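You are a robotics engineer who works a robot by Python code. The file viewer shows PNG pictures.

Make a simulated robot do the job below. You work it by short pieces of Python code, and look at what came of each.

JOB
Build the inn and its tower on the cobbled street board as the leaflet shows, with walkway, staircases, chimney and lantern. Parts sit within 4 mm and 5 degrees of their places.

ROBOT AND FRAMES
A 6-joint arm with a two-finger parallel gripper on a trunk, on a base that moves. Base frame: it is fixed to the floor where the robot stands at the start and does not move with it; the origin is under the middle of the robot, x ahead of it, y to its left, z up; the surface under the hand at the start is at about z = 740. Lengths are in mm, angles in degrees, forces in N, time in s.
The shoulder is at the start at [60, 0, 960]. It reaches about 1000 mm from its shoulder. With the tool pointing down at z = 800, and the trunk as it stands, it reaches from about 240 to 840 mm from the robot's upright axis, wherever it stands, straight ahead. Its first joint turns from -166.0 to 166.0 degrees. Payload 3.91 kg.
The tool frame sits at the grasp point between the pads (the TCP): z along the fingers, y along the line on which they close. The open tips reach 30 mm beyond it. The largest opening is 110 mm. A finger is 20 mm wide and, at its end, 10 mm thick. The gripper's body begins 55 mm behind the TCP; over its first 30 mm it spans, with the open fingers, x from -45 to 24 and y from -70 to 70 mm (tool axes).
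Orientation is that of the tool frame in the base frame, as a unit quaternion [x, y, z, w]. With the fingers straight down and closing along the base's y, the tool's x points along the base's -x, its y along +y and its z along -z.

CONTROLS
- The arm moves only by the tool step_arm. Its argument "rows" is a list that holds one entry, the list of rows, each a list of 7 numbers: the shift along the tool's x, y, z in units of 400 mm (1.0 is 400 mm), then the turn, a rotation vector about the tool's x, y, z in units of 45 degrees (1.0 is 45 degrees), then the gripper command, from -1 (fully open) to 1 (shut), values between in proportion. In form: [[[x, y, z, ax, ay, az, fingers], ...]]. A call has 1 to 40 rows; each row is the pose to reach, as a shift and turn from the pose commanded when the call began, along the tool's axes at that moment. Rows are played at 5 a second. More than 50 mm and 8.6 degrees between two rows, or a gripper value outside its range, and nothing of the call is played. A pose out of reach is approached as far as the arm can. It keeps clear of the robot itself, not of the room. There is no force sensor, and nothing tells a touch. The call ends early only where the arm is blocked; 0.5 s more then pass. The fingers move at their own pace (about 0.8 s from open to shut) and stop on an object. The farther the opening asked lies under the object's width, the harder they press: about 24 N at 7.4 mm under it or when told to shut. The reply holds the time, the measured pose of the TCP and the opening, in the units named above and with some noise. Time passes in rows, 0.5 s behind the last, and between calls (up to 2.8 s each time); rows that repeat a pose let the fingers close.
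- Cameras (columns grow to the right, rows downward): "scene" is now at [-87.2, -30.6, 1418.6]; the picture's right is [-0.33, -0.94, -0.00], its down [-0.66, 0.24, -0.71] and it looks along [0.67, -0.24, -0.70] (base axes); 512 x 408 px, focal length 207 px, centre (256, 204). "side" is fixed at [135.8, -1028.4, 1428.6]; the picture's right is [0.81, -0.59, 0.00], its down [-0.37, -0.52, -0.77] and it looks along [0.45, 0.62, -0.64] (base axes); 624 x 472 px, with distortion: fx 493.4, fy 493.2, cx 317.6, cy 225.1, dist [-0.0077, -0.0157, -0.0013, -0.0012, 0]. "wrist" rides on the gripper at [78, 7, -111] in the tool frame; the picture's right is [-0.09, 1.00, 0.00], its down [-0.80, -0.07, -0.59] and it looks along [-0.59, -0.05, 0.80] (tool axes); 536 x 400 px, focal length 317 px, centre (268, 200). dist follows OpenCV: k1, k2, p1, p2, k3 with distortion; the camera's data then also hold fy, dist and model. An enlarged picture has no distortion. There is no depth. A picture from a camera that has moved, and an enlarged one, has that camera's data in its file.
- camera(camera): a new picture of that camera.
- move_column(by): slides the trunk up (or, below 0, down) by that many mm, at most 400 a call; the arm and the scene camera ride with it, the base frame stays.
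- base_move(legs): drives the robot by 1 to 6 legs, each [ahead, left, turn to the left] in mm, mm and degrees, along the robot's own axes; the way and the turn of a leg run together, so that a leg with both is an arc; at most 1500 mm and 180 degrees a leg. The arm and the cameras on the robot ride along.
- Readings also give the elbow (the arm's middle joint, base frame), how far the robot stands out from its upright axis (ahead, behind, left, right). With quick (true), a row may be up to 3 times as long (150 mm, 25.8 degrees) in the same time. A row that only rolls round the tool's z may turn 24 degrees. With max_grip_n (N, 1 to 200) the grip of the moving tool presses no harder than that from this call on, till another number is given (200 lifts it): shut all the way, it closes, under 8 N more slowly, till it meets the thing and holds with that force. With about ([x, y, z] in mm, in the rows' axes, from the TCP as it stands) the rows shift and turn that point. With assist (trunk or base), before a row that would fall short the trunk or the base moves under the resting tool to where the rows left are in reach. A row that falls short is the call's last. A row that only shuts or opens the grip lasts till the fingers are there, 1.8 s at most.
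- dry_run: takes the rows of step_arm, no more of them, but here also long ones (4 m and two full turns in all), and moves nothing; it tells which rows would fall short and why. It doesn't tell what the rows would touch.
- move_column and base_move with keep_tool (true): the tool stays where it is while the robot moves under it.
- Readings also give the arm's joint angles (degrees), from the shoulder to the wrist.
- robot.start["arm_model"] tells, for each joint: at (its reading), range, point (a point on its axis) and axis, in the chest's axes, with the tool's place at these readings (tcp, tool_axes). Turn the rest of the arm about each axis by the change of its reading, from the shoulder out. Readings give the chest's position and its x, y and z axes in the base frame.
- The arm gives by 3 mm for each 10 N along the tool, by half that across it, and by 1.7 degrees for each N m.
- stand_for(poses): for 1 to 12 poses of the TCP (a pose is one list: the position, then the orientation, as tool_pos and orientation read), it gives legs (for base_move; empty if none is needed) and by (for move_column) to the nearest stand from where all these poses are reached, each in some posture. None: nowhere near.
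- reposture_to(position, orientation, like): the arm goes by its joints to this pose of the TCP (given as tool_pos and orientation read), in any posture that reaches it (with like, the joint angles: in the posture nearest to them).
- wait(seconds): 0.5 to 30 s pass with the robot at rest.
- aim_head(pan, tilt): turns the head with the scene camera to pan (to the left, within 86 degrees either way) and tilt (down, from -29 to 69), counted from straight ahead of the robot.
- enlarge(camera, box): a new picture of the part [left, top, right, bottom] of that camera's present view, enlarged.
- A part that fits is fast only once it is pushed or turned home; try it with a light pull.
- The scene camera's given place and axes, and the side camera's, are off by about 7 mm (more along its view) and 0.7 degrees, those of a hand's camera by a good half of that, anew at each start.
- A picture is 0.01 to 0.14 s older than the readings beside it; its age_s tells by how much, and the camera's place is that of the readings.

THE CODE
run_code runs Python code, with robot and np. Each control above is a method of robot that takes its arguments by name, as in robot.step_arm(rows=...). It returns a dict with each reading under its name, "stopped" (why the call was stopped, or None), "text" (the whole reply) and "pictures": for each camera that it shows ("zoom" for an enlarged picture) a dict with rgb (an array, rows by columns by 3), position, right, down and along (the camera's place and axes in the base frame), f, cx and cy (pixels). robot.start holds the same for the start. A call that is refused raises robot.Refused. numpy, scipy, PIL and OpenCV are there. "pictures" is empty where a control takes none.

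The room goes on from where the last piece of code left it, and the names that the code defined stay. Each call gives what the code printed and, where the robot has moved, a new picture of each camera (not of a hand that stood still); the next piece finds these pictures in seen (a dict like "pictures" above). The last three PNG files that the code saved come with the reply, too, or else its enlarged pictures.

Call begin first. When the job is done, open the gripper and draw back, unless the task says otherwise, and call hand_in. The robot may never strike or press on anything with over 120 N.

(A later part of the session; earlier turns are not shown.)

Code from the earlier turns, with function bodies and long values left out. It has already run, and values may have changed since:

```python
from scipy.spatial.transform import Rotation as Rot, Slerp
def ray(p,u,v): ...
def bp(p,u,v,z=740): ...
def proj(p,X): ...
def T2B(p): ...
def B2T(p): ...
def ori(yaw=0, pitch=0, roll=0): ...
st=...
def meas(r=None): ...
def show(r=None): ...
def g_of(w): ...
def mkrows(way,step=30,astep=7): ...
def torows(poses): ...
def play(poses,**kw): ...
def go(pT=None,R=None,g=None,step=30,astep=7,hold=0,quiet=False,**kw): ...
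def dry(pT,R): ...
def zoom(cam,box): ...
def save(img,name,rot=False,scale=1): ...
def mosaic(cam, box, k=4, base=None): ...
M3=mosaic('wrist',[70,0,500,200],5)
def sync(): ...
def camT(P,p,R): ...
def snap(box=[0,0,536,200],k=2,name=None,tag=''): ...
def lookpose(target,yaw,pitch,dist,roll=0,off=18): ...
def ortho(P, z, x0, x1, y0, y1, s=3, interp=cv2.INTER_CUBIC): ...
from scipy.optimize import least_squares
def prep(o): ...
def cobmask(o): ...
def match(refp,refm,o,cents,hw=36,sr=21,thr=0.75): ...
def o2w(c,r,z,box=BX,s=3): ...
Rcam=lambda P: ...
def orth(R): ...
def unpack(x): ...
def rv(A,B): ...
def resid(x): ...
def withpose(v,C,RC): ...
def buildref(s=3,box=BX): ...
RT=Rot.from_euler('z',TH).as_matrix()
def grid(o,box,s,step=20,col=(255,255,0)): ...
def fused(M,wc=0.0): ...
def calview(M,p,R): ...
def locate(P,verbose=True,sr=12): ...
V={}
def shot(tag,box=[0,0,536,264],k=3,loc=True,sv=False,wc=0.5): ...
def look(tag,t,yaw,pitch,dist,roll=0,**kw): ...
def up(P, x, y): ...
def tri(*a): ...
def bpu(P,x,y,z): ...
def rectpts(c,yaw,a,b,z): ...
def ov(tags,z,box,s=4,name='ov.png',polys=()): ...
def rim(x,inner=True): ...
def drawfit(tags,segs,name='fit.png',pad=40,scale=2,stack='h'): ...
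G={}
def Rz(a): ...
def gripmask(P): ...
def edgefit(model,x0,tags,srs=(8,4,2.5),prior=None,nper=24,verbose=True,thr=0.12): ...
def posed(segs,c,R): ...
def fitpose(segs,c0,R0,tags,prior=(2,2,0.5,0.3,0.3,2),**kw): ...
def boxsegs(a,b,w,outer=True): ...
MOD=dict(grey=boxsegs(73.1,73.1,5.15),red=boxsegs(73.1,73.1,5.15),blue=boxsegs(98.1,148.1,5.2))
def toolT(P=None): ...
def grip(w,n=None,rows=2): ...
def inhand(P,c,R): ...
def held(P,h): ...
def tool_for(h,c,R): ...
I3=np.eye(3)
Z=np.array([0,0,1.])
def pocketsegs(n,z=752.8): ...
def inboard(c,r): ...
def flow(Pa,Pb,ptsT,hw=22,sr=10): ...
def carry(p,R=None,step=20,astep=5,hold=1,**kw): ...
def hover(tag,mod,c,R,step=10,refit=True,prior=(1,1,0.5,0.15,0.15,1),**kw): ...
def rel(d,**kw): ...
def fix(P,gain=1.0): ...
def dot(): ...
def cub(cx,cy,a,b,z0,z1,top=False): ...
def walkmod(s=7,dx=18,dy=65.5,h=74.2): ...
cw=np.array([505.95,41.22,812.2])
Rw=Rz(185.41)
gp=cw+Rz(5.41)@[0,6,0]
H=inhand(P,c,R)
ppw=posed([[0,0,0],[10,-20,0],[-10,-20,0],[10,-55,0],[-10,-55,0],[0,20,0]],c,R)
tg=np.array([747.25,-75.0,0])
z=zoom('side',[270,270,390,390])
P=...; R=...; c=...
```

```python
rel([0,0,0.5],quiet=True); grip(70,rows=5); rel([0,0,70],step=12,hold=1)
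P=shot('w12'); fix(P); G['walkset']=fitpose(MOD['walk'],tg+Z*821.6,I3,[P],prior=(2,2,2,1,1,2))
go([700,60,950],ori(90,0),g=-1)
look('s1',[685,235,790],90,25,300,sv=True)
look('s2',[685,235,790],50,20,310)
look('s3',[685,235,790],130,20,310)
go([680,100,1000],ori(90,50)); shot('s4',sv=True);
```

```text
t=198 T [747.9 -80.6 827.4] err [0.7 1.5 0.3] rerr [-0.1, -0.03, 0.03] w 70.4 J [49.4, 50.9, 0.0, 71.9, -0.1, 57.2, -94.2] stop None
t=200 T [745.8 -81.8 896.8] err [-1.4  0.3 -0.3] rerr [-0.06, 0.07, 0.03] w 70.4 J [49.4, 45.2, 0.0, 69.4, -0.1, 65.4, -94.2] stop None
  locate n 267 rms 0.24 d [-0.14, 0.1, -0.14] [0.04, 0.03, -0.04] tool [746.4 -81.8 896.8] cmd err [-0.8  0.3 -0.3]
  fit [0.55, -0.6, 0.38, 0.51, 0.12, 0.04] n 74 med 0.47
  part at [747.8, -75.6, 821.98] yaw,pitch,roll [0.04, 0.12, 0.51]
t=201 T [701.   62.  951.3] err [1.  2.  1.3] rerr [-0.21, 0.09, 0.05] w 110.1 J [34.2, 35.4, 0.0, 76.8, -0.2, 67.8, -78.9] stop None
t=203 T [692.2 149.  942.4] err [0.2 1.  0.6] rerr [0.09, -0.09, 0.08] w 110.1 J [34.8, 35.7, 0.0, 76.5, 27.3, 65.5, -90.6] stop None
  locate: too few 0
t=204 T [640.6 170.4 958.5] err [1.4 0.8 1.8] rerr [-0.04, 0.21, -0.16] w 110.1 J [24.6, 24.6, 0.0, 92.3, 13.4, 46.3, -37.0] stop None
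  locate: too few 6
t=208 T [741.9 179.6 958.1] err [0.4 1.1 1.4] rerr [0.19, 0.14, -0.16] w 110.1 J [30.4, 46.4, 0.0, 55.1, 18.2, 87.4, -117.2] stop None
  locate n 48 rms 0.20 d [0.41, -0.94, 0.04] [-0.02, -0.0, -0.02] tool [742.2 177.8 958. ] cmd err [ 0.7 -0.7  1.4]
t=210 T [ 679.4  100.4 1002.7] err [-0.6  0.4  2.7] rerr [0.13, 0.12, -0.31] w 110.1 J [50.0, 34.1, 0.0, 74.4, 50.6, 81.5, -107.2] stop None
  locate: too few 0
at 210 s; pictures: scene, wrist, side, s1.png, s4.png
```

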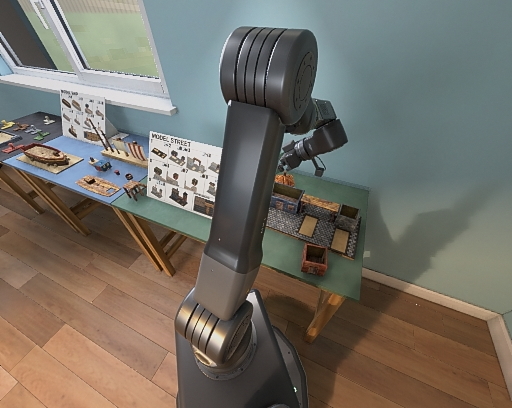

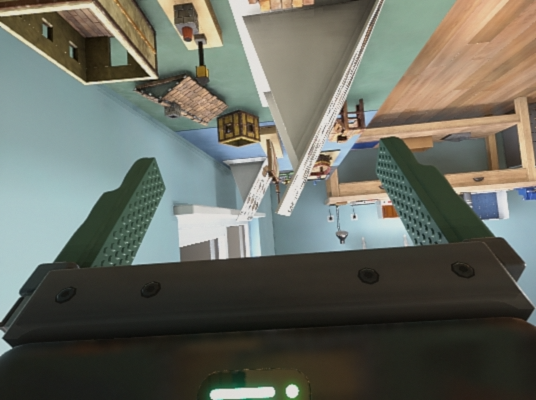

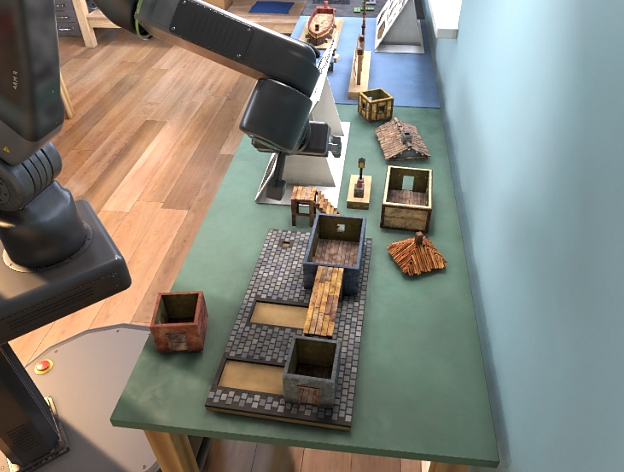

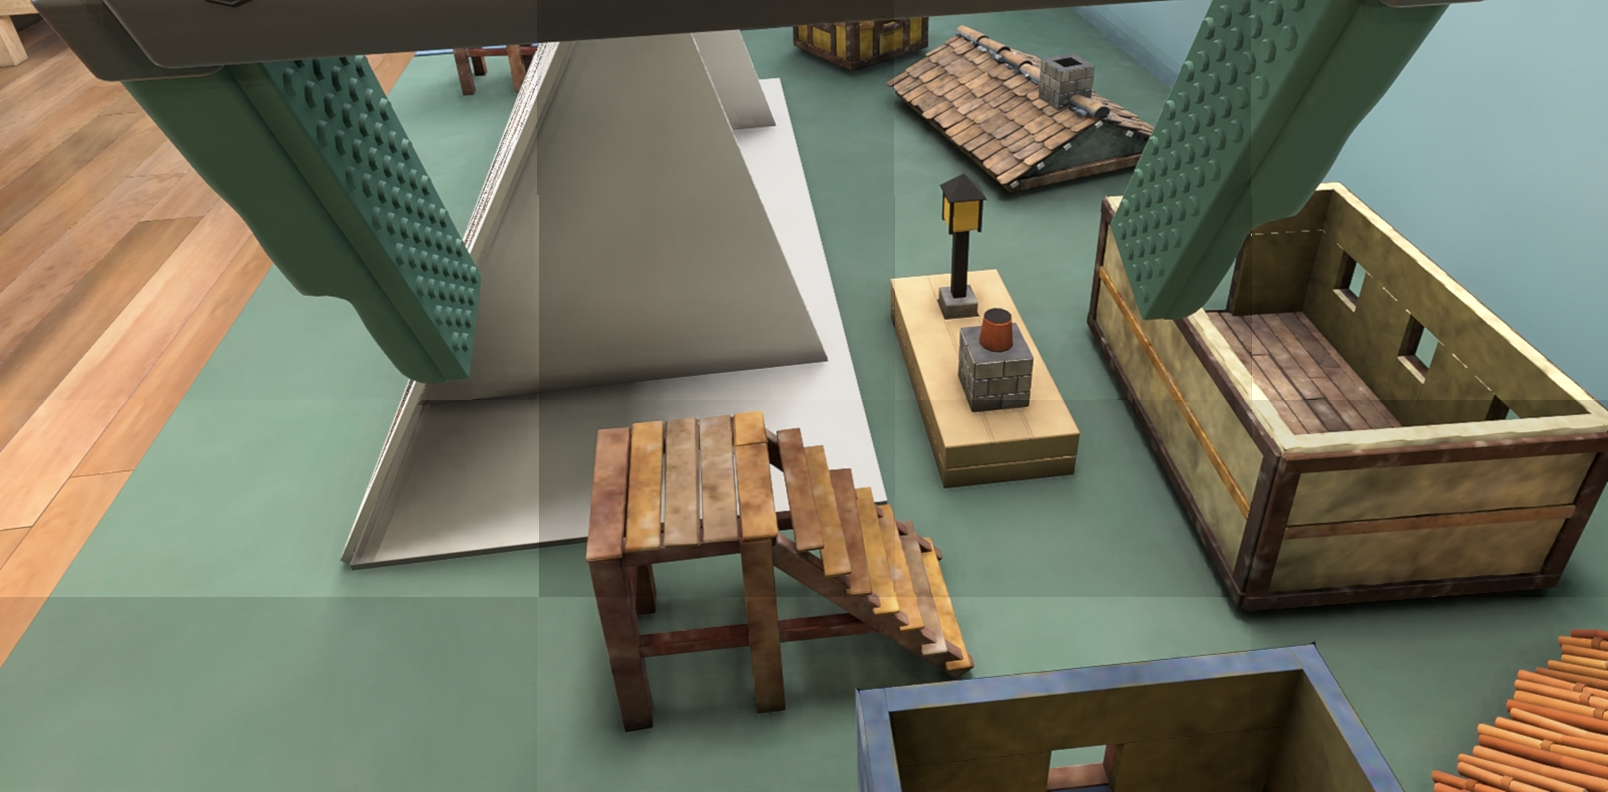

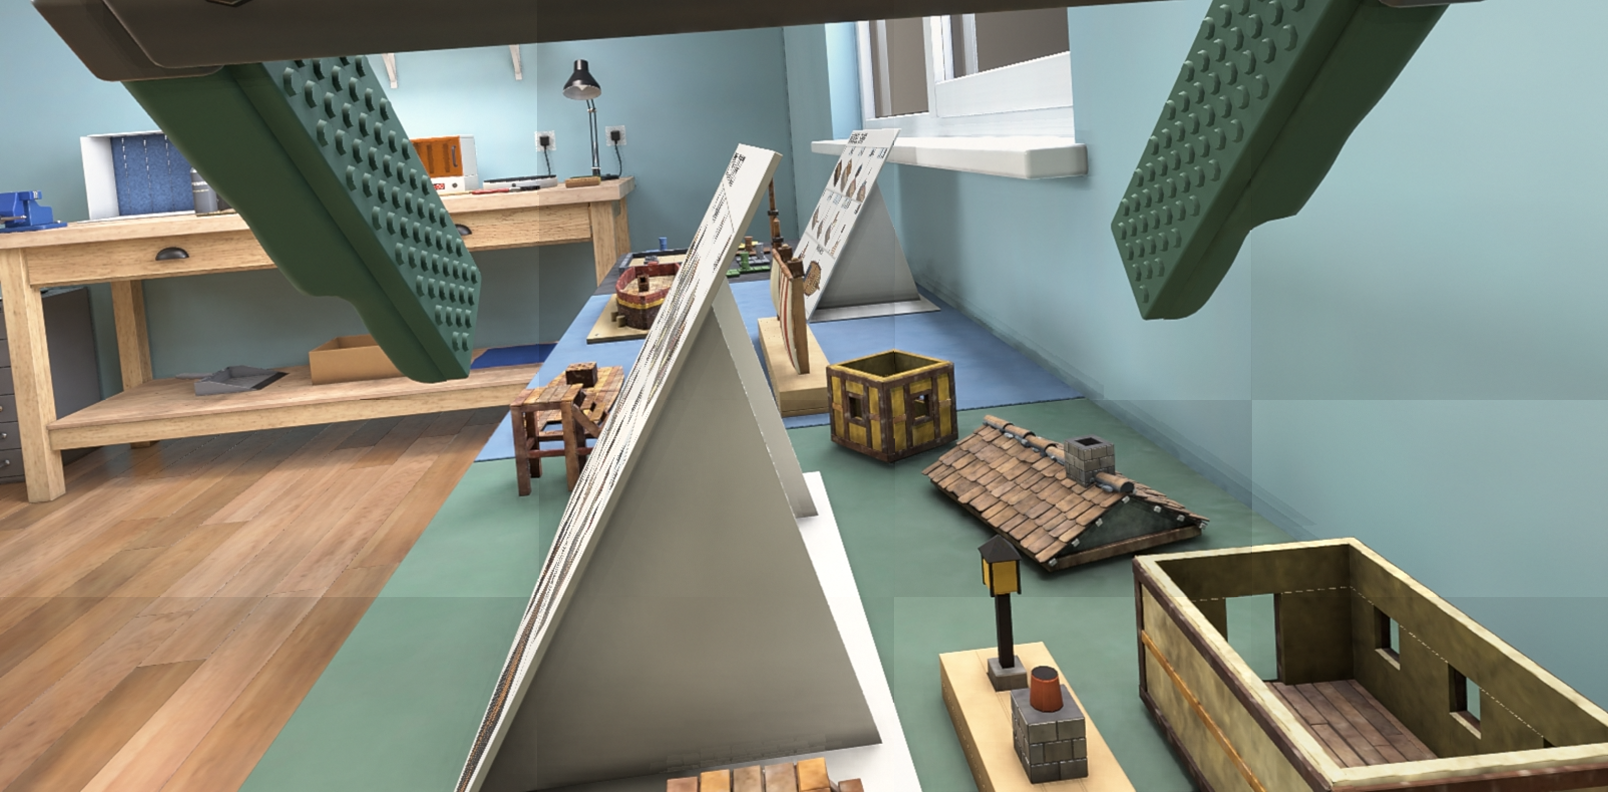

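```python
print('leaf top R',tri((M3,1818,257),('s4',775,152)),'top L',tri((M3,222,392),('s4',739,144)))
print('leaf bottom',tri(('n2',402,541),('s1',342,558)),'base back',tri(('b5',654,646),('s1',887,502)))
print('gusset',tri(('b5',580,470),('s1',828,360)))
print([bpu('s1',x,y,811) for x,y in [(598,430),(763,412),(777,535),(586,559)]])
print([bpu('s1',x,y,738) for x,y in [(625,731),(652,727),(759,713),(784,710),(966,674)]])
go([650,120,960],ori(0,0))
zs=mosaic('side',[160,0,420,220],4); zs['rot']=False; save(zs['rgb'],'z.png'); zs_pose=meas()
ov(['s1','s2','s3'],811,(610,780,170,290),s=4)
```

```text
leaf top R (array([ 681.6,  274.8, 1006.8]), np.float64(2.73)) top L (array([ 667.2,  691.3, 1005.9]), np.float64(1.72))
leaf bottom (array([532.9, 269. , 745.5]), np.float64(1.44)) base back (array([725.1, 276.3, 741.4]), np.float64(0.33))
gusset (array([712.6, 361.1, 740.7]), np.float64(0.46))
[array([633. , 250.1, 811. ]), array([682.7, 251.6, 811. ]), array([684.1, 204. , 811. ]), array([634.9, 202.2, 811. ])]
[array([635.4, 202.3, 738. ]), array([643.2, 202.7, 738. ]), array([674.7, 203.5, 738. ]), array([682.2, 203.6, 738. ]), array([738.2, 209. , 738. ])]
t=214 T [649.3 120.9 961.9] err [-0.7  0.9  1.9] rerr [-0.12, -0.3, 0.1] w 110.1 J [26.2, 29.6, 0.0, 84.1, -0.3, 66.0, 19.1] stop None
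at 214 s; pictures: scene, wrist, side, z.png, ov.png
```

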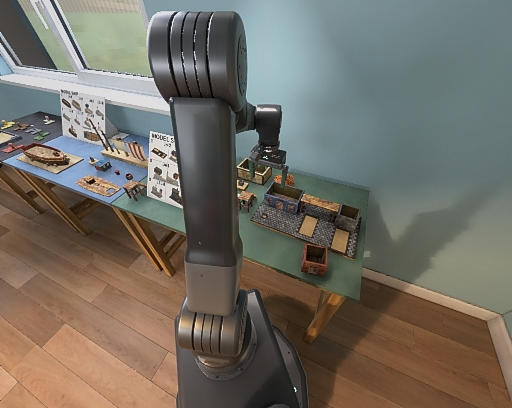

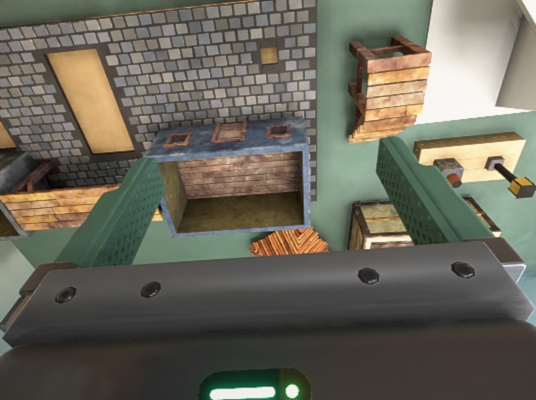

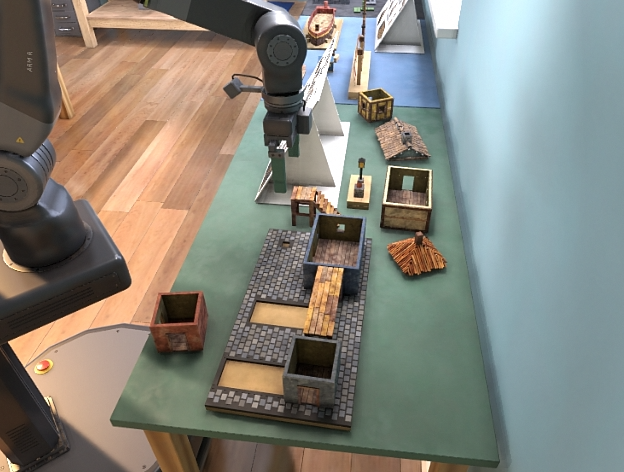

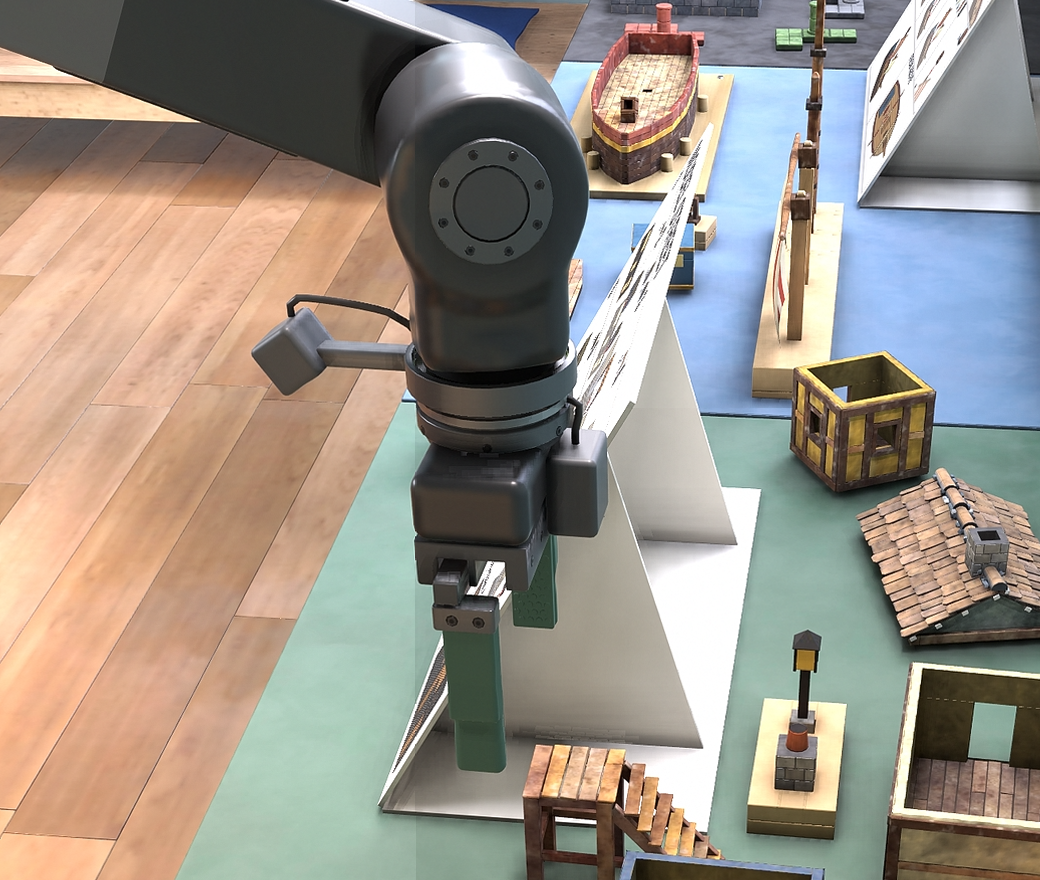

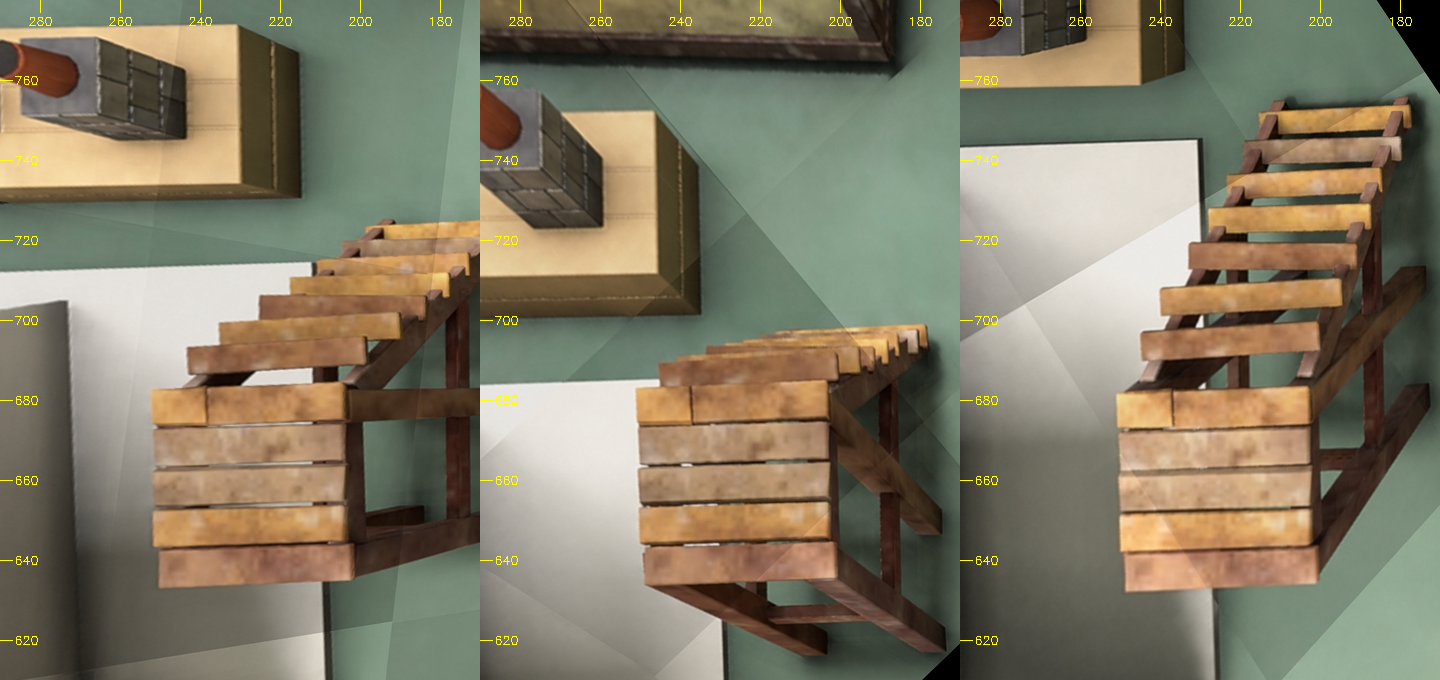

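```python
AM=robot.start['arm_model']; JI=[0,1,3,4,5,6]
def fk(q,chest=None):
    r=st['last']; cp=np.array(r['chest position'] if chest is None else chest[0],float); cR=np.array(r['chest axes']).T if chest is None else chest[1]
    R=np.eye(3); t=np.zeros(3); Ts=[]
    for k,j in enumerate(JI):
        a=np.array(AM['axis'][j]); p=np.array(AM['point'][j]); Rj=Rot.from_rotvec(a/np.linalg.norm(a)*np.radians(q[k]-AM['at'][j])).as_matrix()
        t=t+R@(p-Rj@p); R=R@Rj; Ts.append((cR@R,cp+cR@t))
    R,t=Ts[-1]; return R@np.array(AM['tcp'])+t, R@np.array(AM['tool_axes']).T, Ts
def qnow(): return np.array(st['last']['joint angles'])[JI]
def ik(p,R,q0,chest=None):
    f=lambda q:(lambda a:np.r_[a[0]-p,Rot.from_matrix(a[1]@R.T).as_rotvec()*200])(fk(q,chest))
    s=least_squares(f,q0,method='lm'); return s.x,np.linalg.norm(s.fun)
def boxpts(x,y,z,d=12): return np.array(np.meshgrid(*[np.linspace(a,b,max(2,int((b-a)/d)+1)) for a,b in (x,y,z)])).reshape(3,-1).T
BODY=np.vstack([boxpts((-45,24),(-70,70),(-85,-55)),boxpts((-52,26),(-62,62),(-118,-85))]); CAMB=np.vstack([boxpts((72,112),(-10,26),(-150,-100)),boxpts((30,90),(-5,20),(-150,-125))])
def spheres(q,w=110,chest=None):
    p,R,Ts=fk(q,chest); tr=lambda k,j:Ts[k][0]@np.array(AM['point'][j])+Ts[k][1]; L={}
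    ln=lambda a,b,r:np.c_[np.linspace(a,b,25),np.full(25,r)]
    L['upper']=ln(tr(1,1),tr(1,3),70); L['fore']=np.vstack([ln(tr(2,3),tr(2,4),70),ln(tr(2,4),tr(3,5),55)])
    ax=Ts[3][0]@np.array(AM['axis'][5]); wc=tr(3,5); L['wrist']=np.vstack([ln(wc-ax*40,wc+ax*40,50),ln(wc,p-R[:,2]*125,42)])
    z=lambda X:np.c_[p+X@R.T,np.zeros(len(X))]
    L['body']=z(BODY); L['cam']=z(CAMB); L['fing']=z(np.vstack([boxpts((-10,10),(w/2,w/2+15),(-55,30),8),boxpts((-10,10),(-w/2-15,-w/2),(-55,30),8)]))
    return L
from scipy.spatial import cKDTree
def quadpts(a,b,c,d,n=70,m=90):
    u,v=np.meshgrid(np.linspace(0,1,n),np.linspace(0,1,m)); u=u.reshape(-1,1); v=v.reshape(-1,1); a,b,c,d=map(np.array,(a,b,c,d))
    return (a*(1-u)+b*u)*(1-v)+(d*(1-u)+c*u)*v
LEAF=np.vstack([quadpts([533,269,742],[682,274,1008],[667,693,1008],[519,687,742]),quadpts([537,269,740],[686,274,1006],[671,693,1006],[523,687,740]),
   quadpts([535,357,740],[714,362,740],[645,360,940],[645,360,940],40,40),quadpts([525,603,740],[705,608,740],[636,606,940],[636,606,940],40,40)])
LT=cKDTree(LEAF@RT.T)
def check(way,q0=None,w=110,chest=None,n=6,verbose=True):
    q=qnow() if q0 is None else q0; pa,Ra,_=fk(q,chest); 
    for pT,R in way:
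        p=T2B(pT); rvv=Rot.from_matrix(Ra.T@R).as_rotvec(); mn={}; emax=0; lim=999
        for s in np.linspace(0,1,n+1)[1:]:
            q,e=ik(pa+(p-pa)*s,Ra@Rot.from_rotvec(rvv*s).as_matrix(),q,chest); emax=max(emax,e)
            lim=min(lim,min(min(q[k]-AM['range'][j][0],AM['range'][j][1]-q[k]) for k,j in enumerate(JI)))
            for k,X in spheres(q,w,chest).items(): mn[k]=min(mn.get(k,999),(LT.query(X[:,:3])[0]-X[:,3]).min())
        if verbose: print(np.array(pT),'q',q,'ikerr %.1f'%emax,'jmargin %.0f'%lim,'leaflet',{k:int(v) for k,v in mn.items() if v<90})
        pa,Ra=p,R
    return q
print(B2T(fk(qnow())[0]),B2T(meas()[0]))
print('vertical'); check([([668,227,815],ori(2,0))],w=70)
for pt in (-25,-32):
    print('psi 0',pt); q=check([([720,150,900],ori(2,pt)),([700,227,870],ori(2,pt)),([672,227,812],ori(2,pt)),([680,227,850],ori(2,pt)),([620,120,850],ori(-60,pt)),([600,0,850],ori(-120,pt)),([670,-190,830],ori(-180,pt)),([685,-61,830],ori(-180,pt))],w=70)
    print('psi 180',-pt); q=check([([700,100,930],ori(90,0)),([720,150,900],ori(182,-pt)),([700,227,870],ori(182,-pt)),([672,227,812],ori(182,-pt)),([680,227,850],ori(182,-pt)),([620,120,850],ori(120,-pt)),([600,0,850],ori(60,-pt)),([670,-190,830],ori(0,-pt)),([685,-61,830],ori(0,-pt))],w=70)
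```

```text
[650.  121.5 963.6] [649.3 120.9 961.9]
vertical
[668 227 815] q [16.2 47.4 82.3  0.  50.3 27.1] ikerr 0.0 jmargin 52 leaflet {'fore': -4, 'wrist': -13, 'body': 2, 'cam': 27, 'fing': 29}
psi 0 -25
[720 150 900] q [28.2 53.8 54.7  6.3 95.7 14.3] ikerr 0.0 jmargin 19 leaflet {'body': 64, 'fing': 87}
[700 227 870] q [21.2 55.8 55.5  9.2 92.  20.5] ikerr 0.0 jmargin 20 leaflet {'fore': 45, 'wrist': 41, 'body': 42, 'cam': 21, 'fing': 63}
[672 227 812] q [20.1 57.5 63.2  9.7 82.7 19.9] ikerr 0.0 jmargin 25 leaflet {'fore': 5, 'wrist': 9, 'body': 43, 'cam': 20, 'fing': 63}
[680 227 850] q [20.5 55.1 60.7  9.5 87.5 20.4] ikerr 0.0 jmargin 28 leaflet {'fore': 8, 'wrist': 10, 'body': 34, 'cam': 20, 'fing': 55}
[620 120 850] q [36.3 41.3 86.  25.9 64.6 55.2] ikerr 0.0 jmargin 31 leaflet {'fore': 46, 'wrist': 30, 'body': 35, 'cam': 36, 'fing': 56}
[600   0 850] q [ 52.6  33.  100.7  35.8  41.9  86.6] ikerr 0.0 jmargin 51 leaflet {}
[ 670 -190  830] q [ 65.7  41.4  92.   20.9  24.5 142.2] ikerr 0.0 jmargin 30 leaflet {}
[685 -61 830] q [ 48.4  39.3  99.8   4.9  15.9 172.4] ikerr 0.0 jmargin -0 leaflet {}
psi 180 25
[700 100 930] q [ 30.3  37.3  77.7   0.   65.  -75.1] ikerr 0.0 jmargin 49 leaflet {'body': 76}
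[720 150 900] q [  28.2   53.8   54.7    6.3   95.7 -165.7] ikerr 0.0 jmargin 6 leaflet {'body': 61}
[700 227 870] q [  21.2   55.8   55.5    9.2   92.  -159.5] ikerr 0.0 jmargin 7 leaflet {'fore': 45, 'wrist': 41, 'body': 16, 'fing': 63}
[672 227 812] q [  20.1   57.5   63.2    9.7   82.7 -160.1] ikerr 0.0 jmargin 12 leaflet {'fore': 5, 'wrist': 9, 'body': 17, 'fing': 63}
[680 227 850] q [  20.4   55.1   60.7    9.5   87.5 -159.5] ikerr 0.0 jmargin 12 leaflet {'fore': 8, 'wrist': 10, 'body': 9, 'fing': 55}
[620 120 850] q [  36.3   41.3   86.    25.9   64.6 -124.7] ikerr 0.0 jmargin 19 leaflet {'fore': 46, 'wrist': 30, 'body': 10, 'fing': 56}
[600   0 850] q [ 52.6  33.  100.7  35.7  41.9 -93.4] ikerr 0.0 jmargin 51 leaflet {}
[ 670 -190  830] q [ 65.7  41.4  91.9  20.9  24.5 -37.8] ikerr 0.0 jmargin 52 leaflet {}
[685 -61 830] q [48.4 39.4 99.8  4.9 15.9 -7.6] ikerr 0.0 jmargin 52 leaflet {}
psi 0 -32
[720 150 900] q [ 28.8  57.3  49.5   7.9 104.2  14.3] ikerr 0.0 jmargin 11 leaflet {'body': 65, 'fing': 88}
[700 227 870] q [ 22.   59.2  50.3  11.3 100.5  20.4] ikerr 0.0 jmargin 11 leaflet {'fore': 42, 'wrist': 54, 'body': 55, 'cam': 21, 'fing': 65}
[672 227 812] q [21.  60.7 58.1 11.6 91.2 19.4] ikerr 0.0 jmargin 16 leaflet {'fore': 6, 'wrist': 33, 'body': 56, 'cam': 20, 'fing': 66}
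[680 227 850] q [21.3 58.4 55.6 11.5 95.9 20.1] ikerr 0.0 jmargin 19 leaflet {'fore': 9, 'wrist': 33, 'body': 47, 'cam': 20, 'fing': 58}
[620 120 850] q [39.  43.3 83.6 31.1 70.1 51. ] ikerr 0.0 jmargin 23 leaflet {'fore': 49, 'wrist': 46, 'body': 48, 'cam': 37, 'fing': 58}
[600   0 850] q [ 56.7  33.9 100.6  45.9  44.4  75.2] ikerr 0.0 jmargin 49 leaflet {}
[ 670 -190  830] q [ 67.9  40.8  93.2  37.2  19.8 125. ] ikerr 0.0 jmargin 47 leaflet {}
[685 -61 830] q [ 48.9  39.  102.   15.4   7.3 161.7] ikerr 0.0 jmargin 10 leaflet {}
psi 180 32
[700 100 930] q [ 30.3  37.3  77.7   0.   65.  -75.1] ikerr 0.0 jmargin 49 leaflet {'body': 76}
[720 150 900] q [  28.7   57.3   49.5    7.9  104.2 -165.7] ikerr 0.0 jmargin 6 leaflet {'body': 65}
[700 227 870] q [  21.9   59.2   50.3   11.3  100.5 -159.6] ikerr 0.0 jmargin 7 leaflet {'fore': 42, 'wrist': 54, 'body': 29, 'fing': 65}
[672 227 812] q [  21.    60.7   58.1   11.6   91.2 -160.6] ikerr 0.0 jmargin 11 leaflet {'fore': 6, 'wrist': 33, 'body': 30, 'fing': 66}
[680 227 850] q [  21.2   58.4   55.6   11.5   95.9 -159.9] ikerr 0.0 jmargin 12 leaflet {'fore': 9, 'wrist': 33, 'body': 21, 'fing': 58}
[620 120 850] q [  39.    43.3   83.6   31.1   70.1 -129. ] ikerr 0.0 jmargin 18 leaflet {'fore': 49, 'wrist': 46, 'body': 22, 'fing': 58}
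[600   0 850] q [  56.7   33.9  100.6   45.9   44.4 -104.8] ikerr 0.0 jmargin 47 leaflet {}
[ 670 -190  830] q [ 67.9  40.8  93.2  37.2  19.8 -54.9] ikerr 0.0 jmargin 52 leaflet {}
[685 -61 830] q [ 48.9  39.  102.   15.4   7.3 -18.3] ikerr 0.0 jmargin 50 leaflet {}
at 214 s; pictures: none, as the robot has not moved
```

```python
r=st['last']; cp=np.array(r['chest position']); cR=np.array(r['chest axes']).T
way=[([700,120,930],ori(2,-15)),([720,150,900],ori(2,-30)),([700,227,865],ori(2,-30)),([672,227,812],ori(2,-30)),([678,227,830],ori(2,-30)),([690,227,900],ori(2,-30)),([560,150,900],ori(-40,-30)),([520,90,830],ori(-88,-30))]
for dz,dy in ((150,0),(0,-120),(150,-60)):
    print('trunk',dz,'base',dy); ch=(cp+[0,0,dz]+T2B([0,dy,0]),cR); q,_=ik(st['p'],st['R'],qnow(),ch); check(way,q0=q,w=70,chest=ch,n=4)
P=shot('s5')
x=edgefit(lambda x:rim(np.r_[x,0],False),[658.6,226.8,2,49.5,48,811.5],['s1','s2','s3','s5'],srs=(6,3,2)); G['stA']=x
def stairmod(h=73.5):
    L=rim([0,0,0,49.5,48,0,0],False)
    for sx in (-1,1):
        for sy in (-1,1): L+=cub(sx*20.5,sy*20.5,7,7,-h,-25)
    L+=rim([-27.5,0,0,104,48,-h,0],False)
    return np.array(L)
cs_=np.array([x[0],x[1],x[5]]); Rs=Rz(180+x[2])
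drawfit(['s1','s3','s5'],posed(stairmod(x[5]-738),cs_,Rs),pad=20,scale=1.4)
```

```text
trunk 150 base 0
[700 120 930] q [29.6 56.3 71.3  3.8 67.1 11.7] ikerr 0.0 jmargin 48 leaflet {'body': 83}
[720 150 900] q [28.6 68.2 53.5  7.3 87.5 12.4] ikerr 0.0 jmargin 28 leaflet {'body': 75}
[700 227 865] q [21.7 71.4 52.4 10.6 84.5 17.8] ikerr 0.0 jmargin 28 leaflet {'fore': 53, 'wrist': 52, 'body': 54, 'cam': 21, 'fing': 69}
[672 227 812] q [20.7 74.3 56.9 11.4 77.  17.2] ikerr 0.0 jmargin 32 leaflet {'fore': 12, 'wrist': 27, 'body': 55, 'cam': 20, 'fing': 69}
[678 227 830] q [21.  72.9 56.3 11.2 79.  17.4] ikerr 0.0 jmargin 36 leaflet {'fore': 15, 'wrist': 28, 'body': 52, 'cam': 20, 'fing': 67}
[690 227 900] q [21.4 67.1 55.4 10.8 85.7 18.4] ikerr 0.0 jmargin 29 leaflet {'fore': 35, 'wrist': 37, 'body': 29, 'cam': 20, 'fing': 43}
[560 150 900] q [31.2 52.3 90.4 28.1 59.2 34.8] ikerr 0.0 jmargin 36 leaflet {'fore': 75, 'wrist': 40, 'body': 12, 'cam': 52, 'fing': 25}
[520  90 830] q [ 46.3  57.6 104.   59.3  35.5  32.7] ikerr 0.0 jmargin 48 leaflet {'fing': 89}
trunk 0 base -120
[700 120 930] q [18.9 47.8 59.   6.2 87.  23.3] ikerr 0.0 jmargin 28 leaflet {'body': 83}
[720 150 900] q [ 19.2  60.7  41.2  12.3 105.5  24.5] ikerr 0.0 jmargin 9 leaflet {'body': 75}
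[700 227 865] q [ 12.9  64.7  38.4  15.1 103.   30.4] ikerr 0.0 jmargin 10 leaflet {'fore': 43, 'wrist': 52, 'body': 54, 'cam': 21, 'fing': 69}
[672 227 812] q [11.6 65.1 46.8 15.3 94.1 29.2] ikerr 0.0 jmargin 14 leaflet {'fore': 15, 'wrist': 21, 'body': 55, 'cam': 20, 'fing': 69}
[678 227 830] q [11.9 64.4 45.  15.2 96.5 29.6] ikerr 0.0 jmargin 18 leaflet {'fore': 16, 'wrist': 22, 'body': 52, 'cam': 20, 'fing': 67}
[690 227 900] q [ 12.5  61.2  39.5  15.4 105.1  31.4] ikerr 0.0 jmargin 10 leaflet {'fore': 29, 'wrist': 34, 'body': 29, 'cam': 20, 'fing': 43}
[560 150 900] q [17.8 37.8 82.8 28.7 74.  55.8] ikerr 0.0 jmargin 18 leaflet {'fore': 74, 'wrist': 40, 'body': 12, 'cam': 52, 'fing': 25}
[520  90 830] q [ 25.2  33.7 106.1  47.2  40.4  71.2] ikerr 0.0 jmargin 46 leaflet {'fing': 89}
trunk 150 base -60
[700 120 930] q [24.1 57.4 68.4  5.3 68.5 16.6] ikerr 0.0 jmargin 47 leaflet {'body': 83}
[720 150 900] q [23.7 69.7 49.5  9.6 89.4 17. ] ikerr 0.0 jmargin 26 leaflet {'body': 75}
[700 227 865] q [17.1 73.6 46.5 12.8 87.3 22.4] ikerr 0.0 jmargin 26 leaflet {'fore': 53, 'wrist': 52, 'body': 54, 'cam': 21, 'fing': 69}
[672 227 812] q [16.  76.3 51.3 13.5 79.9 21.6] ikerr 0.0 jmargin 30 leaflet {'fore': 14, 'wrist': 25, 'body': 55, 'cam': 20, 'fing': 69}
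[678 227 830] q [16.3 75.  50.7 13.3 81.8 21.9] ikerr 0.0 jmargin 33 leaflet {'fore': 17, 'wrist': 26, 'body': 52, 'cam': 20, 'fing': 67}
[690 227 900] q [16.7 69.3 49.7 12.9 88.3 23. ] ikerr 0.0 jmargin 27 leaflet {'fore': 35, 'wrist': 37, 'body': 29, 'cam': 20, 'fing': 43}
[560 150 900] q [24.4 52.9 88.1 30.8 58.7 40.1] ikerr 0.0 jmargin 34 leaflet {'fore': 75, 'wrist': 40, 'body': 12, 'cam': 52, 'fing': 25}
[520  90 830] q [ 37.4  57.5 103.8  65.2  33.2  35.6] ikerr 0.0 jmargin 48 leaflet {'fing': 89}
  locate n 671 rms 0.19 d [0.79, 0.4, 0.4] [0.02, 0.03, 0.03] tool [650.2 120.8 962. ] cmd err [0.2 0.8 2. ]
  fit [658.78, 225.39, 2.07, 49.31, 47.33, 812.34] n 340 med 0.53
at 214 s; pictures: fit.png
```

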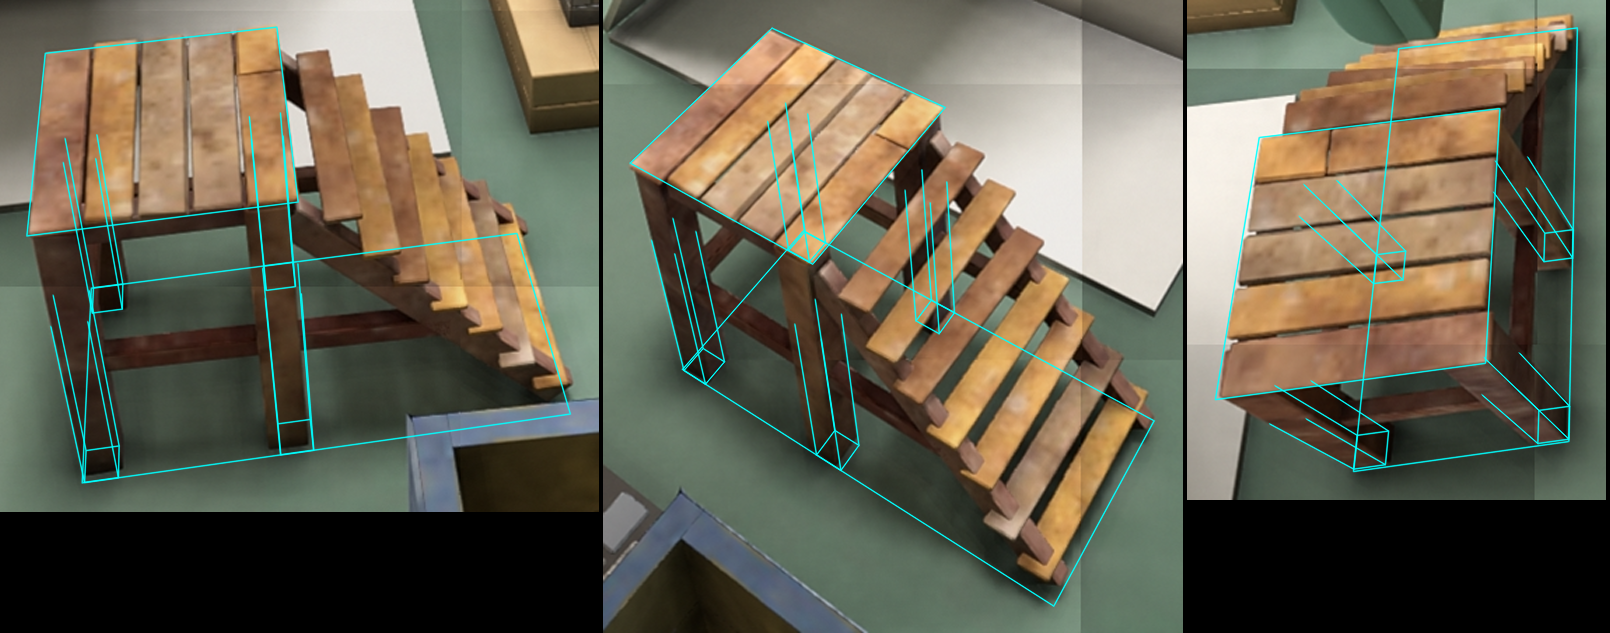

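```python
r=robot.move_column(by=150,keep_tool=True); st['last']=r; show(); print(r['chest position'],r['trunk travel left (down, up)'])
MOD['stair']=np.array(rim([0,0,0,49.3,47.5,0,0],False))
go([700,120,930],ori(2,-15),g=g_of(70),hold=1)
P=shot('s6'); fix(P)
go([715,160,905],ori(2.07,-30))
go([700,225.8,862],ori(2.07,-30),step=15,hold=2)
P=shot('s7'); c,R=fitpose(MOD['stair'],cs_,Rs,[P],prior=(1,1,0.3,0.1,0.1,1))
drawfit([P],posed(stairmod(74.3),c,R),pad=250,scale=0.7)
```

```text
t=217 T [650.7 121.1 960.8] err [0.7 1.1 0.8] rerr [-0.06, -0.15, 0.1] w 110.1 J [26.2, 43.2, 0.0, 91.4, -0.3, 45.2, 19.1] stop None
[83.2, -105.4, 1107.8] [-525.0, 15.0]
t=218 T [699.9 121.4 932.2] err [-0.1  1.4  2.2] rerr [0.02, 0.23, 0.04] w 70.0 J [29.4, 55.7, 0.0, 71.3, 3.9, 67.7, 11.9] stop None
  locate n 580 rms 0.21 d [0.75, 0.32, -0.04] [0.05, 0.01, -0.02] tool [700.6 120.8 932. ] cmd err [0.6 0.8 2. ]
t=219 T [715.1 161.  904.5] err [ 0.1  1.  -0.5] rerr [0.04, -0.21, -0.01] w 70.0 J [27.6, 66.8, 0.0, 54.7, 7.8, 87.2, 13.2] stop None
t=221 T [699.9 225.9 861.7] err [-0.1  0.1 -0.3] rerr [-0.09, -0.39, 0.14] w 70.0 J [21.8, 71.2, 0.0, 53.0, 10.5, 83.8, 17.6] stop None
  locate n 302 rms 0.22 d [1.05, -0.36, -0.37] [0.18, 0.15, -0.07] tool [701.  225.4 860.8] cmd err [ 1.  -0.4 -1.2]
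  fit [-0.04, 0.12, -0.16, 0.01, 0.0, 0.09] n 81 med 0.43
  part at [658.74, 225.5, 812.18] yaw,pitch,roll [-177.84, -0.0, -0.01]
at 221 s; pictures: scene, wrist, side, fit.png
```

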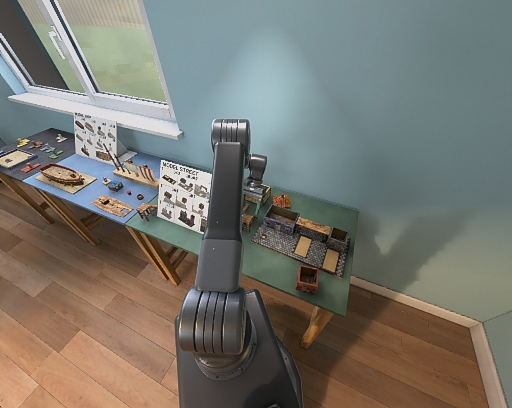

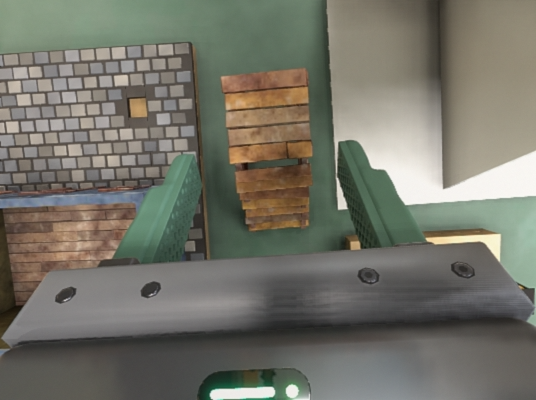

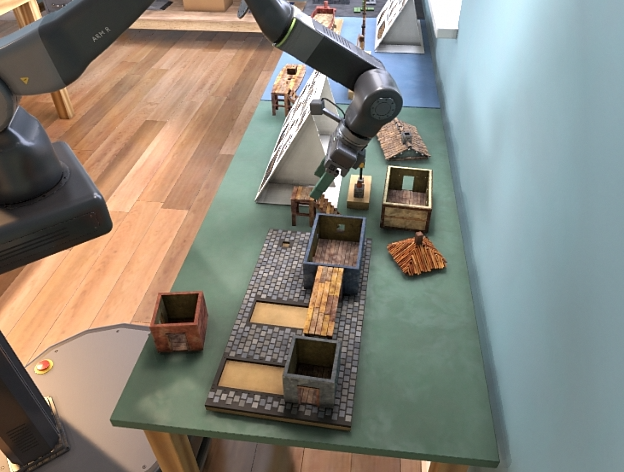

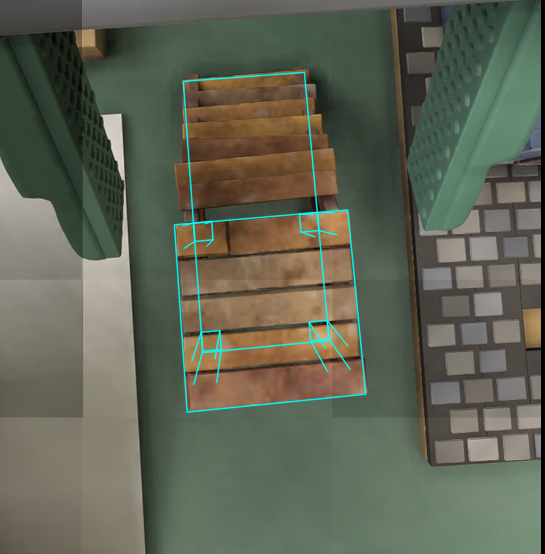

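```python
fix(P,0.8)
go([677,226.15,815],step=8,hold=1)
grip(0,rows=6)
P=shot('s8'); c,R=fitpose(MOD['stair'],cs_,Rs,[P],prior=(2,2,0.3,0.1,0.1,2)); H=inhand(P,c,R)
pps=posed([[0,0,0],[15,10,0],[15,-10,0],[-20,10,0]],c,R)
carry([683,226.15,835],step=5)
P=shot('s9'); print(flow(V['s8'],P,pps))
drawfit([P],posed(stairmod(74.3),*held(P,H)),pad=150,scale=0.7)
```

```text
t=222 T [676.8 227.7 815. ] err [-0.2  1.5  0. ] rerr [-0.04, -0.08, 0.11] w 70.0 J [20.8, 73.8, 0.0, 56.5, 11.2, 77.6, 17.2] stop None
t=224 T [677.  227.5 815.5] err [0.  1.3 0.5] rerr [-0.37, -0.22, 0.09] w 49.0 J [20.7, 73.9, 0.0, 56.4, 10.9, 77.9, 17.6] stop None
  locate n 219 rms 0.28 d [0.75, 0.08, 0.41] [0.04, 0.13, -0.07] tool [678.4 226.8 815.7] cmd err [1.4 0.6 0.7]
  fit [-0.17, 1.01, 0.02, -0.0, -0.0, 0.61] n 58 med 0.31
  part at [658.61, 226.39, 812.36] yaw,pitch,roll [-177.32, 0.0, 0.0]
  in hand [15.46, 0.31, 12.72] rot [-0.73, -29.94, -179.92]
t=225 T [682.5 227.7 836.2] err [-0.5  1.6  1.2] rerr [-0.37, -0.22, 0.09] w 49.0 J [20.9, 72.2, 0.0, 56.1, 10.7, 79.8, 17.8] stop None
  locate n 258 rms 0.23 d [0.11, 0.32, 0.31] [0.03, 0.15, -0.1] tool [683.  226.8 835.7] cmd err [0.  0.6 0.7]
[(-1, 0, 0.99), (0, 0, 0.99), (0, 0, 0.99), (-1, -1, 0.95)]
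at 225 s; pictures: scene, wrist, side, fit.png
```

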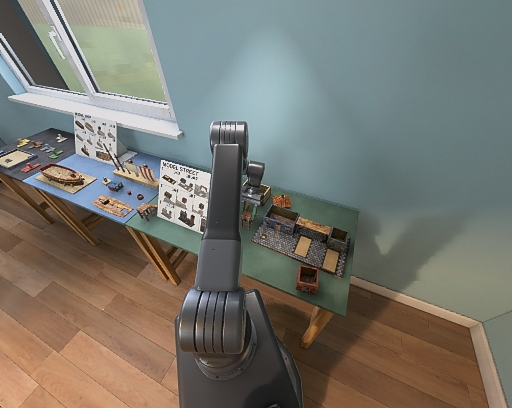

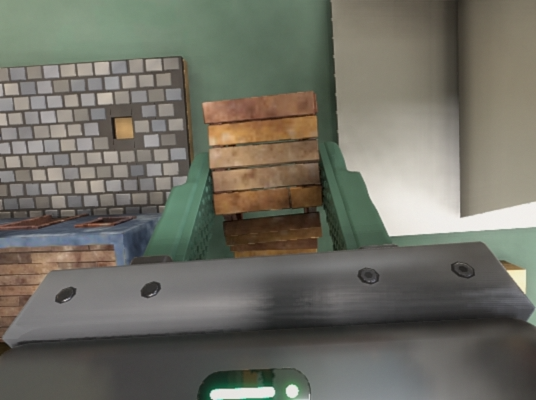

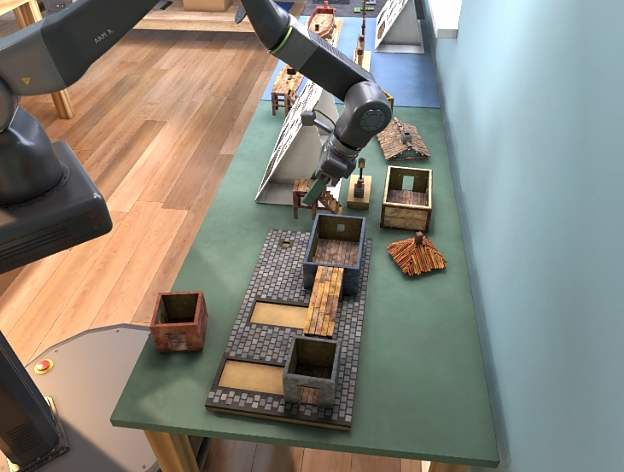

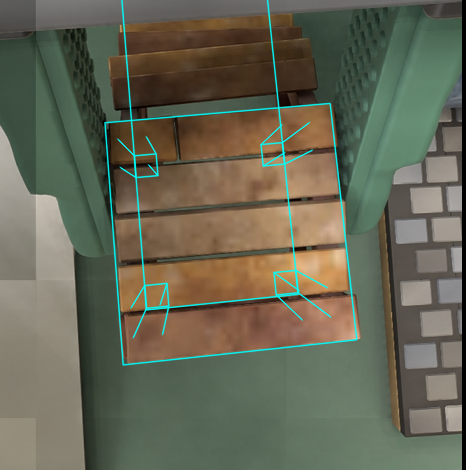

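```python
fix(P,0.8)
pd,Rd=tool_for(H,[525,100,812.3],Rz(92)); print(pd)
way=[([697,224,908],st['R']),([680,140,908],st['R']),([590,90,905],ori(-40,-30)),(pd+Z*50,Rd),(pd,Rd)]
check(way,w=50,n=4)
for p,R in way[:-1]: carry(p,R,quiet=True)
P=shot('s10'); print(flow(V['s8'],P,pps)); fix(P,0.8)
carry(pd+Z*3,Rd,step=8); carry(pd-Z*0.7,Rd,step=2)
P=shot('s11'); print(flow(V['s8'],P,pps),held(P,H)[0])
dot()
```

```text
[525.2  80.3 815.6]
[697 224 908] q [21.8 66.5 54.4 10.4 87.3 18.4] ikerr 0.0 jmargin 28 leaflet {'fore': 40, 'wrist': 41, 'body': 31, 'cam': 20, 'fing': 46}
[680 140 908] q [28.4 62.9 63.8  7.3 82.4 12.1] ikerr 0.0 jmargin 29 leaflet {'fore': 89, 'wrist': 55, 'body': 28, 'cam': 50, 'fing': 51}
[590  90 905] q [38.7 53.  86.5 23.8 64.2 31.5] ikerr 0.0 jmargin 37 leaflet {'body': 77}
[525.2  80.3 865.6] q [ 47.   51.4 105.2  53.3  38.5  40. ] ikerr 0.0 jmargin 47 leaflet {}
[525.2  80.3 815.6] q [ 47.8  59.5 102.7  58.9  35.6  32. ] ikerr 0.0 jmargin 47 leaflet {}
  locate n 297 rms 0.21 d [-0.37, -0.12, -0.23] [-0.0, -0.2, -0.12] tool [525.1  79.4 863.7] cmd err [-0.1 -0.9 -1.9]
[(-1, -1, 0.94), (-2, -1, 0.95), (-1, -1, 0.96), (0, 0, 0.95)]
t=235 T [524.4  83.3 818.1] err [-0.8  3.1 -0.5] rerr [0.09, 0.15, 0.1] w 49.0 J [47.4, 59.2, 0.0, 102.8, 59.1, 35.7, 32.3] stop None
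t=236 T [524.7  82.5 815.5] err [-0.5  2.2  0.6] rerr [0.27, -0.0, -0.06] w 49.0 J [47.5, 59.6, 0.0, 102.7, 59.5, 35.5, 31.8] stop None
  locate n 216 rms 0.26 d [0.45, 0.25, -0.97] [0.01, -0.16, 0.02] tool [525.   81.3 814.6] cmd err [-0.2  1.  -0.3]
[(0, -1, 0.98), (-1, -1, 0.96), (-1, -1, 0.96), (0, 0, 0.96)] [524.8 101.1 811.4]
at 236 s; pictures: scene, wrist, side, dot.png
```

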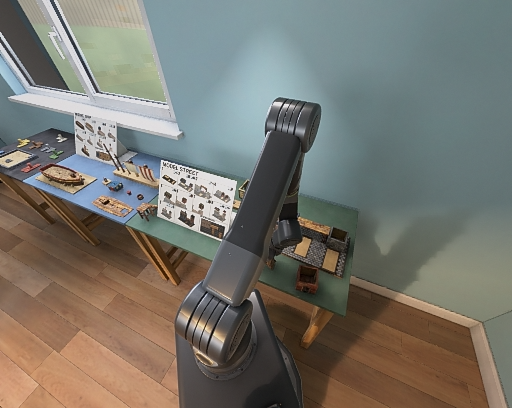

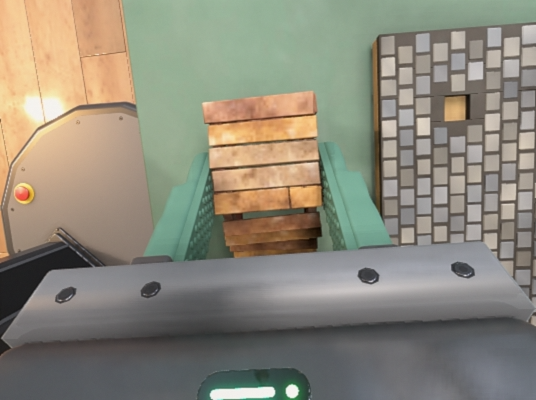

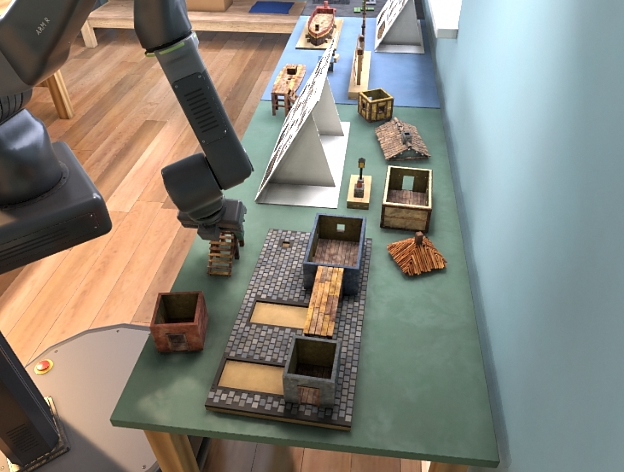

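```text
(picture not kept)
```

```python
grip(72,rows=5); rel([0,-35,75],step=15)
r=robot.move_column(by=-150,keep_tool=True); st['last']=r; show()
go([530,40,940],ori(0,0),hold=1)
P=shot('s12'); fix(P)
look('s13',[525,72,770],0,12,270)
look('s14',[525,72,770],90,0,260)
look('s15',[525,72,770],140,15,270)
cs_,Rs=fitpose(MOD['stair'],np.array([524.8,101.1,812.3]),Rz(92),['s13','s14','s15'],prior=(2,2,1,0.1,0.1,2))
def stairmod(h=74.3,L0=24.7,L1=-79.5):
    L=rim([0,0,0,49.3,47.5,0,0],False)
    for cx in (21,-18.5):
        for sy in (-1,1): L+=cub(cx,sy*20.5,7,7,-h,-25)
    L+=rim([(L0+L1)/2,0,0,L0-L1,48,-h,0],False)
    return np.array(L)
drawfit(['s13','s14','s15'],posed(stairmod(),cs_,Rs),pad=20,scale=1.3)
```

```text
t=238 T [525.4  82.2 813.2] err [ 0.2  1.9 -1.7] rerr [0.01, -0.05, 0.04] w 72.3 J [47.5, 59.8, 0.0, 102.7, 59.6, 35.3, 31.6] stop None
t=239 T [524.6  47.4 890.6] err [-0.6  2.1  0.7] rerr [0.01, -0.05, 0.04] w 72.3 J [51.5, 47.7, 0.0, 105.6, 47.8, 42.0, 42.0] stop None
t=242 T [524.7  47.6 890.5] err [-0.5  2.4  0.6] rerr [0.01, -0.05, 0.04] w 72.3 J [50.0, 25.7, 0.0, 104.9, 35.6, 58.5, 62.5] stop None
t=245 T [528.5  40.  939.3] err [-1.5 -0.  -0.7] rerr [0.04, -0.11, 0.25] w 72.3 J [32.4, 16.8, 0.0, 106.9, 0.1, 56.1, 12.8] stop None
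  locate n 551 rms 0.15 d [-0.47, 0.68, -0.15] [0.07, -0.11, -0.09] tool [528.7  40.2 939.4] cmd err [-1.3  0.2 -0.6]
t=247 T [487.6  64.3 911. ] err [-1.8 -0.7 -0.5] rerr [0.07, 0.21, -0.01] w 72.3 J [23.6, 11.4, 0.0, 122.5, -7.4, 35.2, 27.4] stop None
  locate n 619 rms 0.16 d [-0.44, 0.54, 0.19] [0.05, -0.06, -0.07] tool [488.2  65.  910.9] cmd err [-1.2 -0.  -0.6]
t=250 T [532.   69.  905.6] err [ 0.  -0.7 -0.7] rerr [-0.34, 0.39, 0.05] w 72.3 J [27.8, 21.2, 0.0, 108.3, -0.4, 50.8, -72.4] stop None
  locate n 325 rms 0.18 d [0.15, 0.23, -0.1] [-0.13, -0.2, 0.0] tool [532.2  69.5 905.7] cmd err [ 0.2 -0.2 -0.6]
t=253 T [561.8  50.9 909.6] err [-0.6  1.2  0.2] rerr [-0.3, 0.12, -0.18] w 72.3 J [37.9, 28.4, 0.0, 95.8, 11.7, 66.7, -138.1] stop None
  locate n 97 rms 0.20 d [0.3, -0.63, -0.22] [-0.05, -0.03, -0.04] tool [562.2  49.7 909. ] cmd err [-0.2  0.  -0.4]
  fit [-0.46, 0.03, -0.12, -0.14, -0.06, -0.18] n 260 med 0.66
  part at [524.34, 101.13, 812.18] yaw,pitch,roll [91.82, 0.14, -0.05]
at 253 s; pictures: scene, wrist, side, fit.png
```

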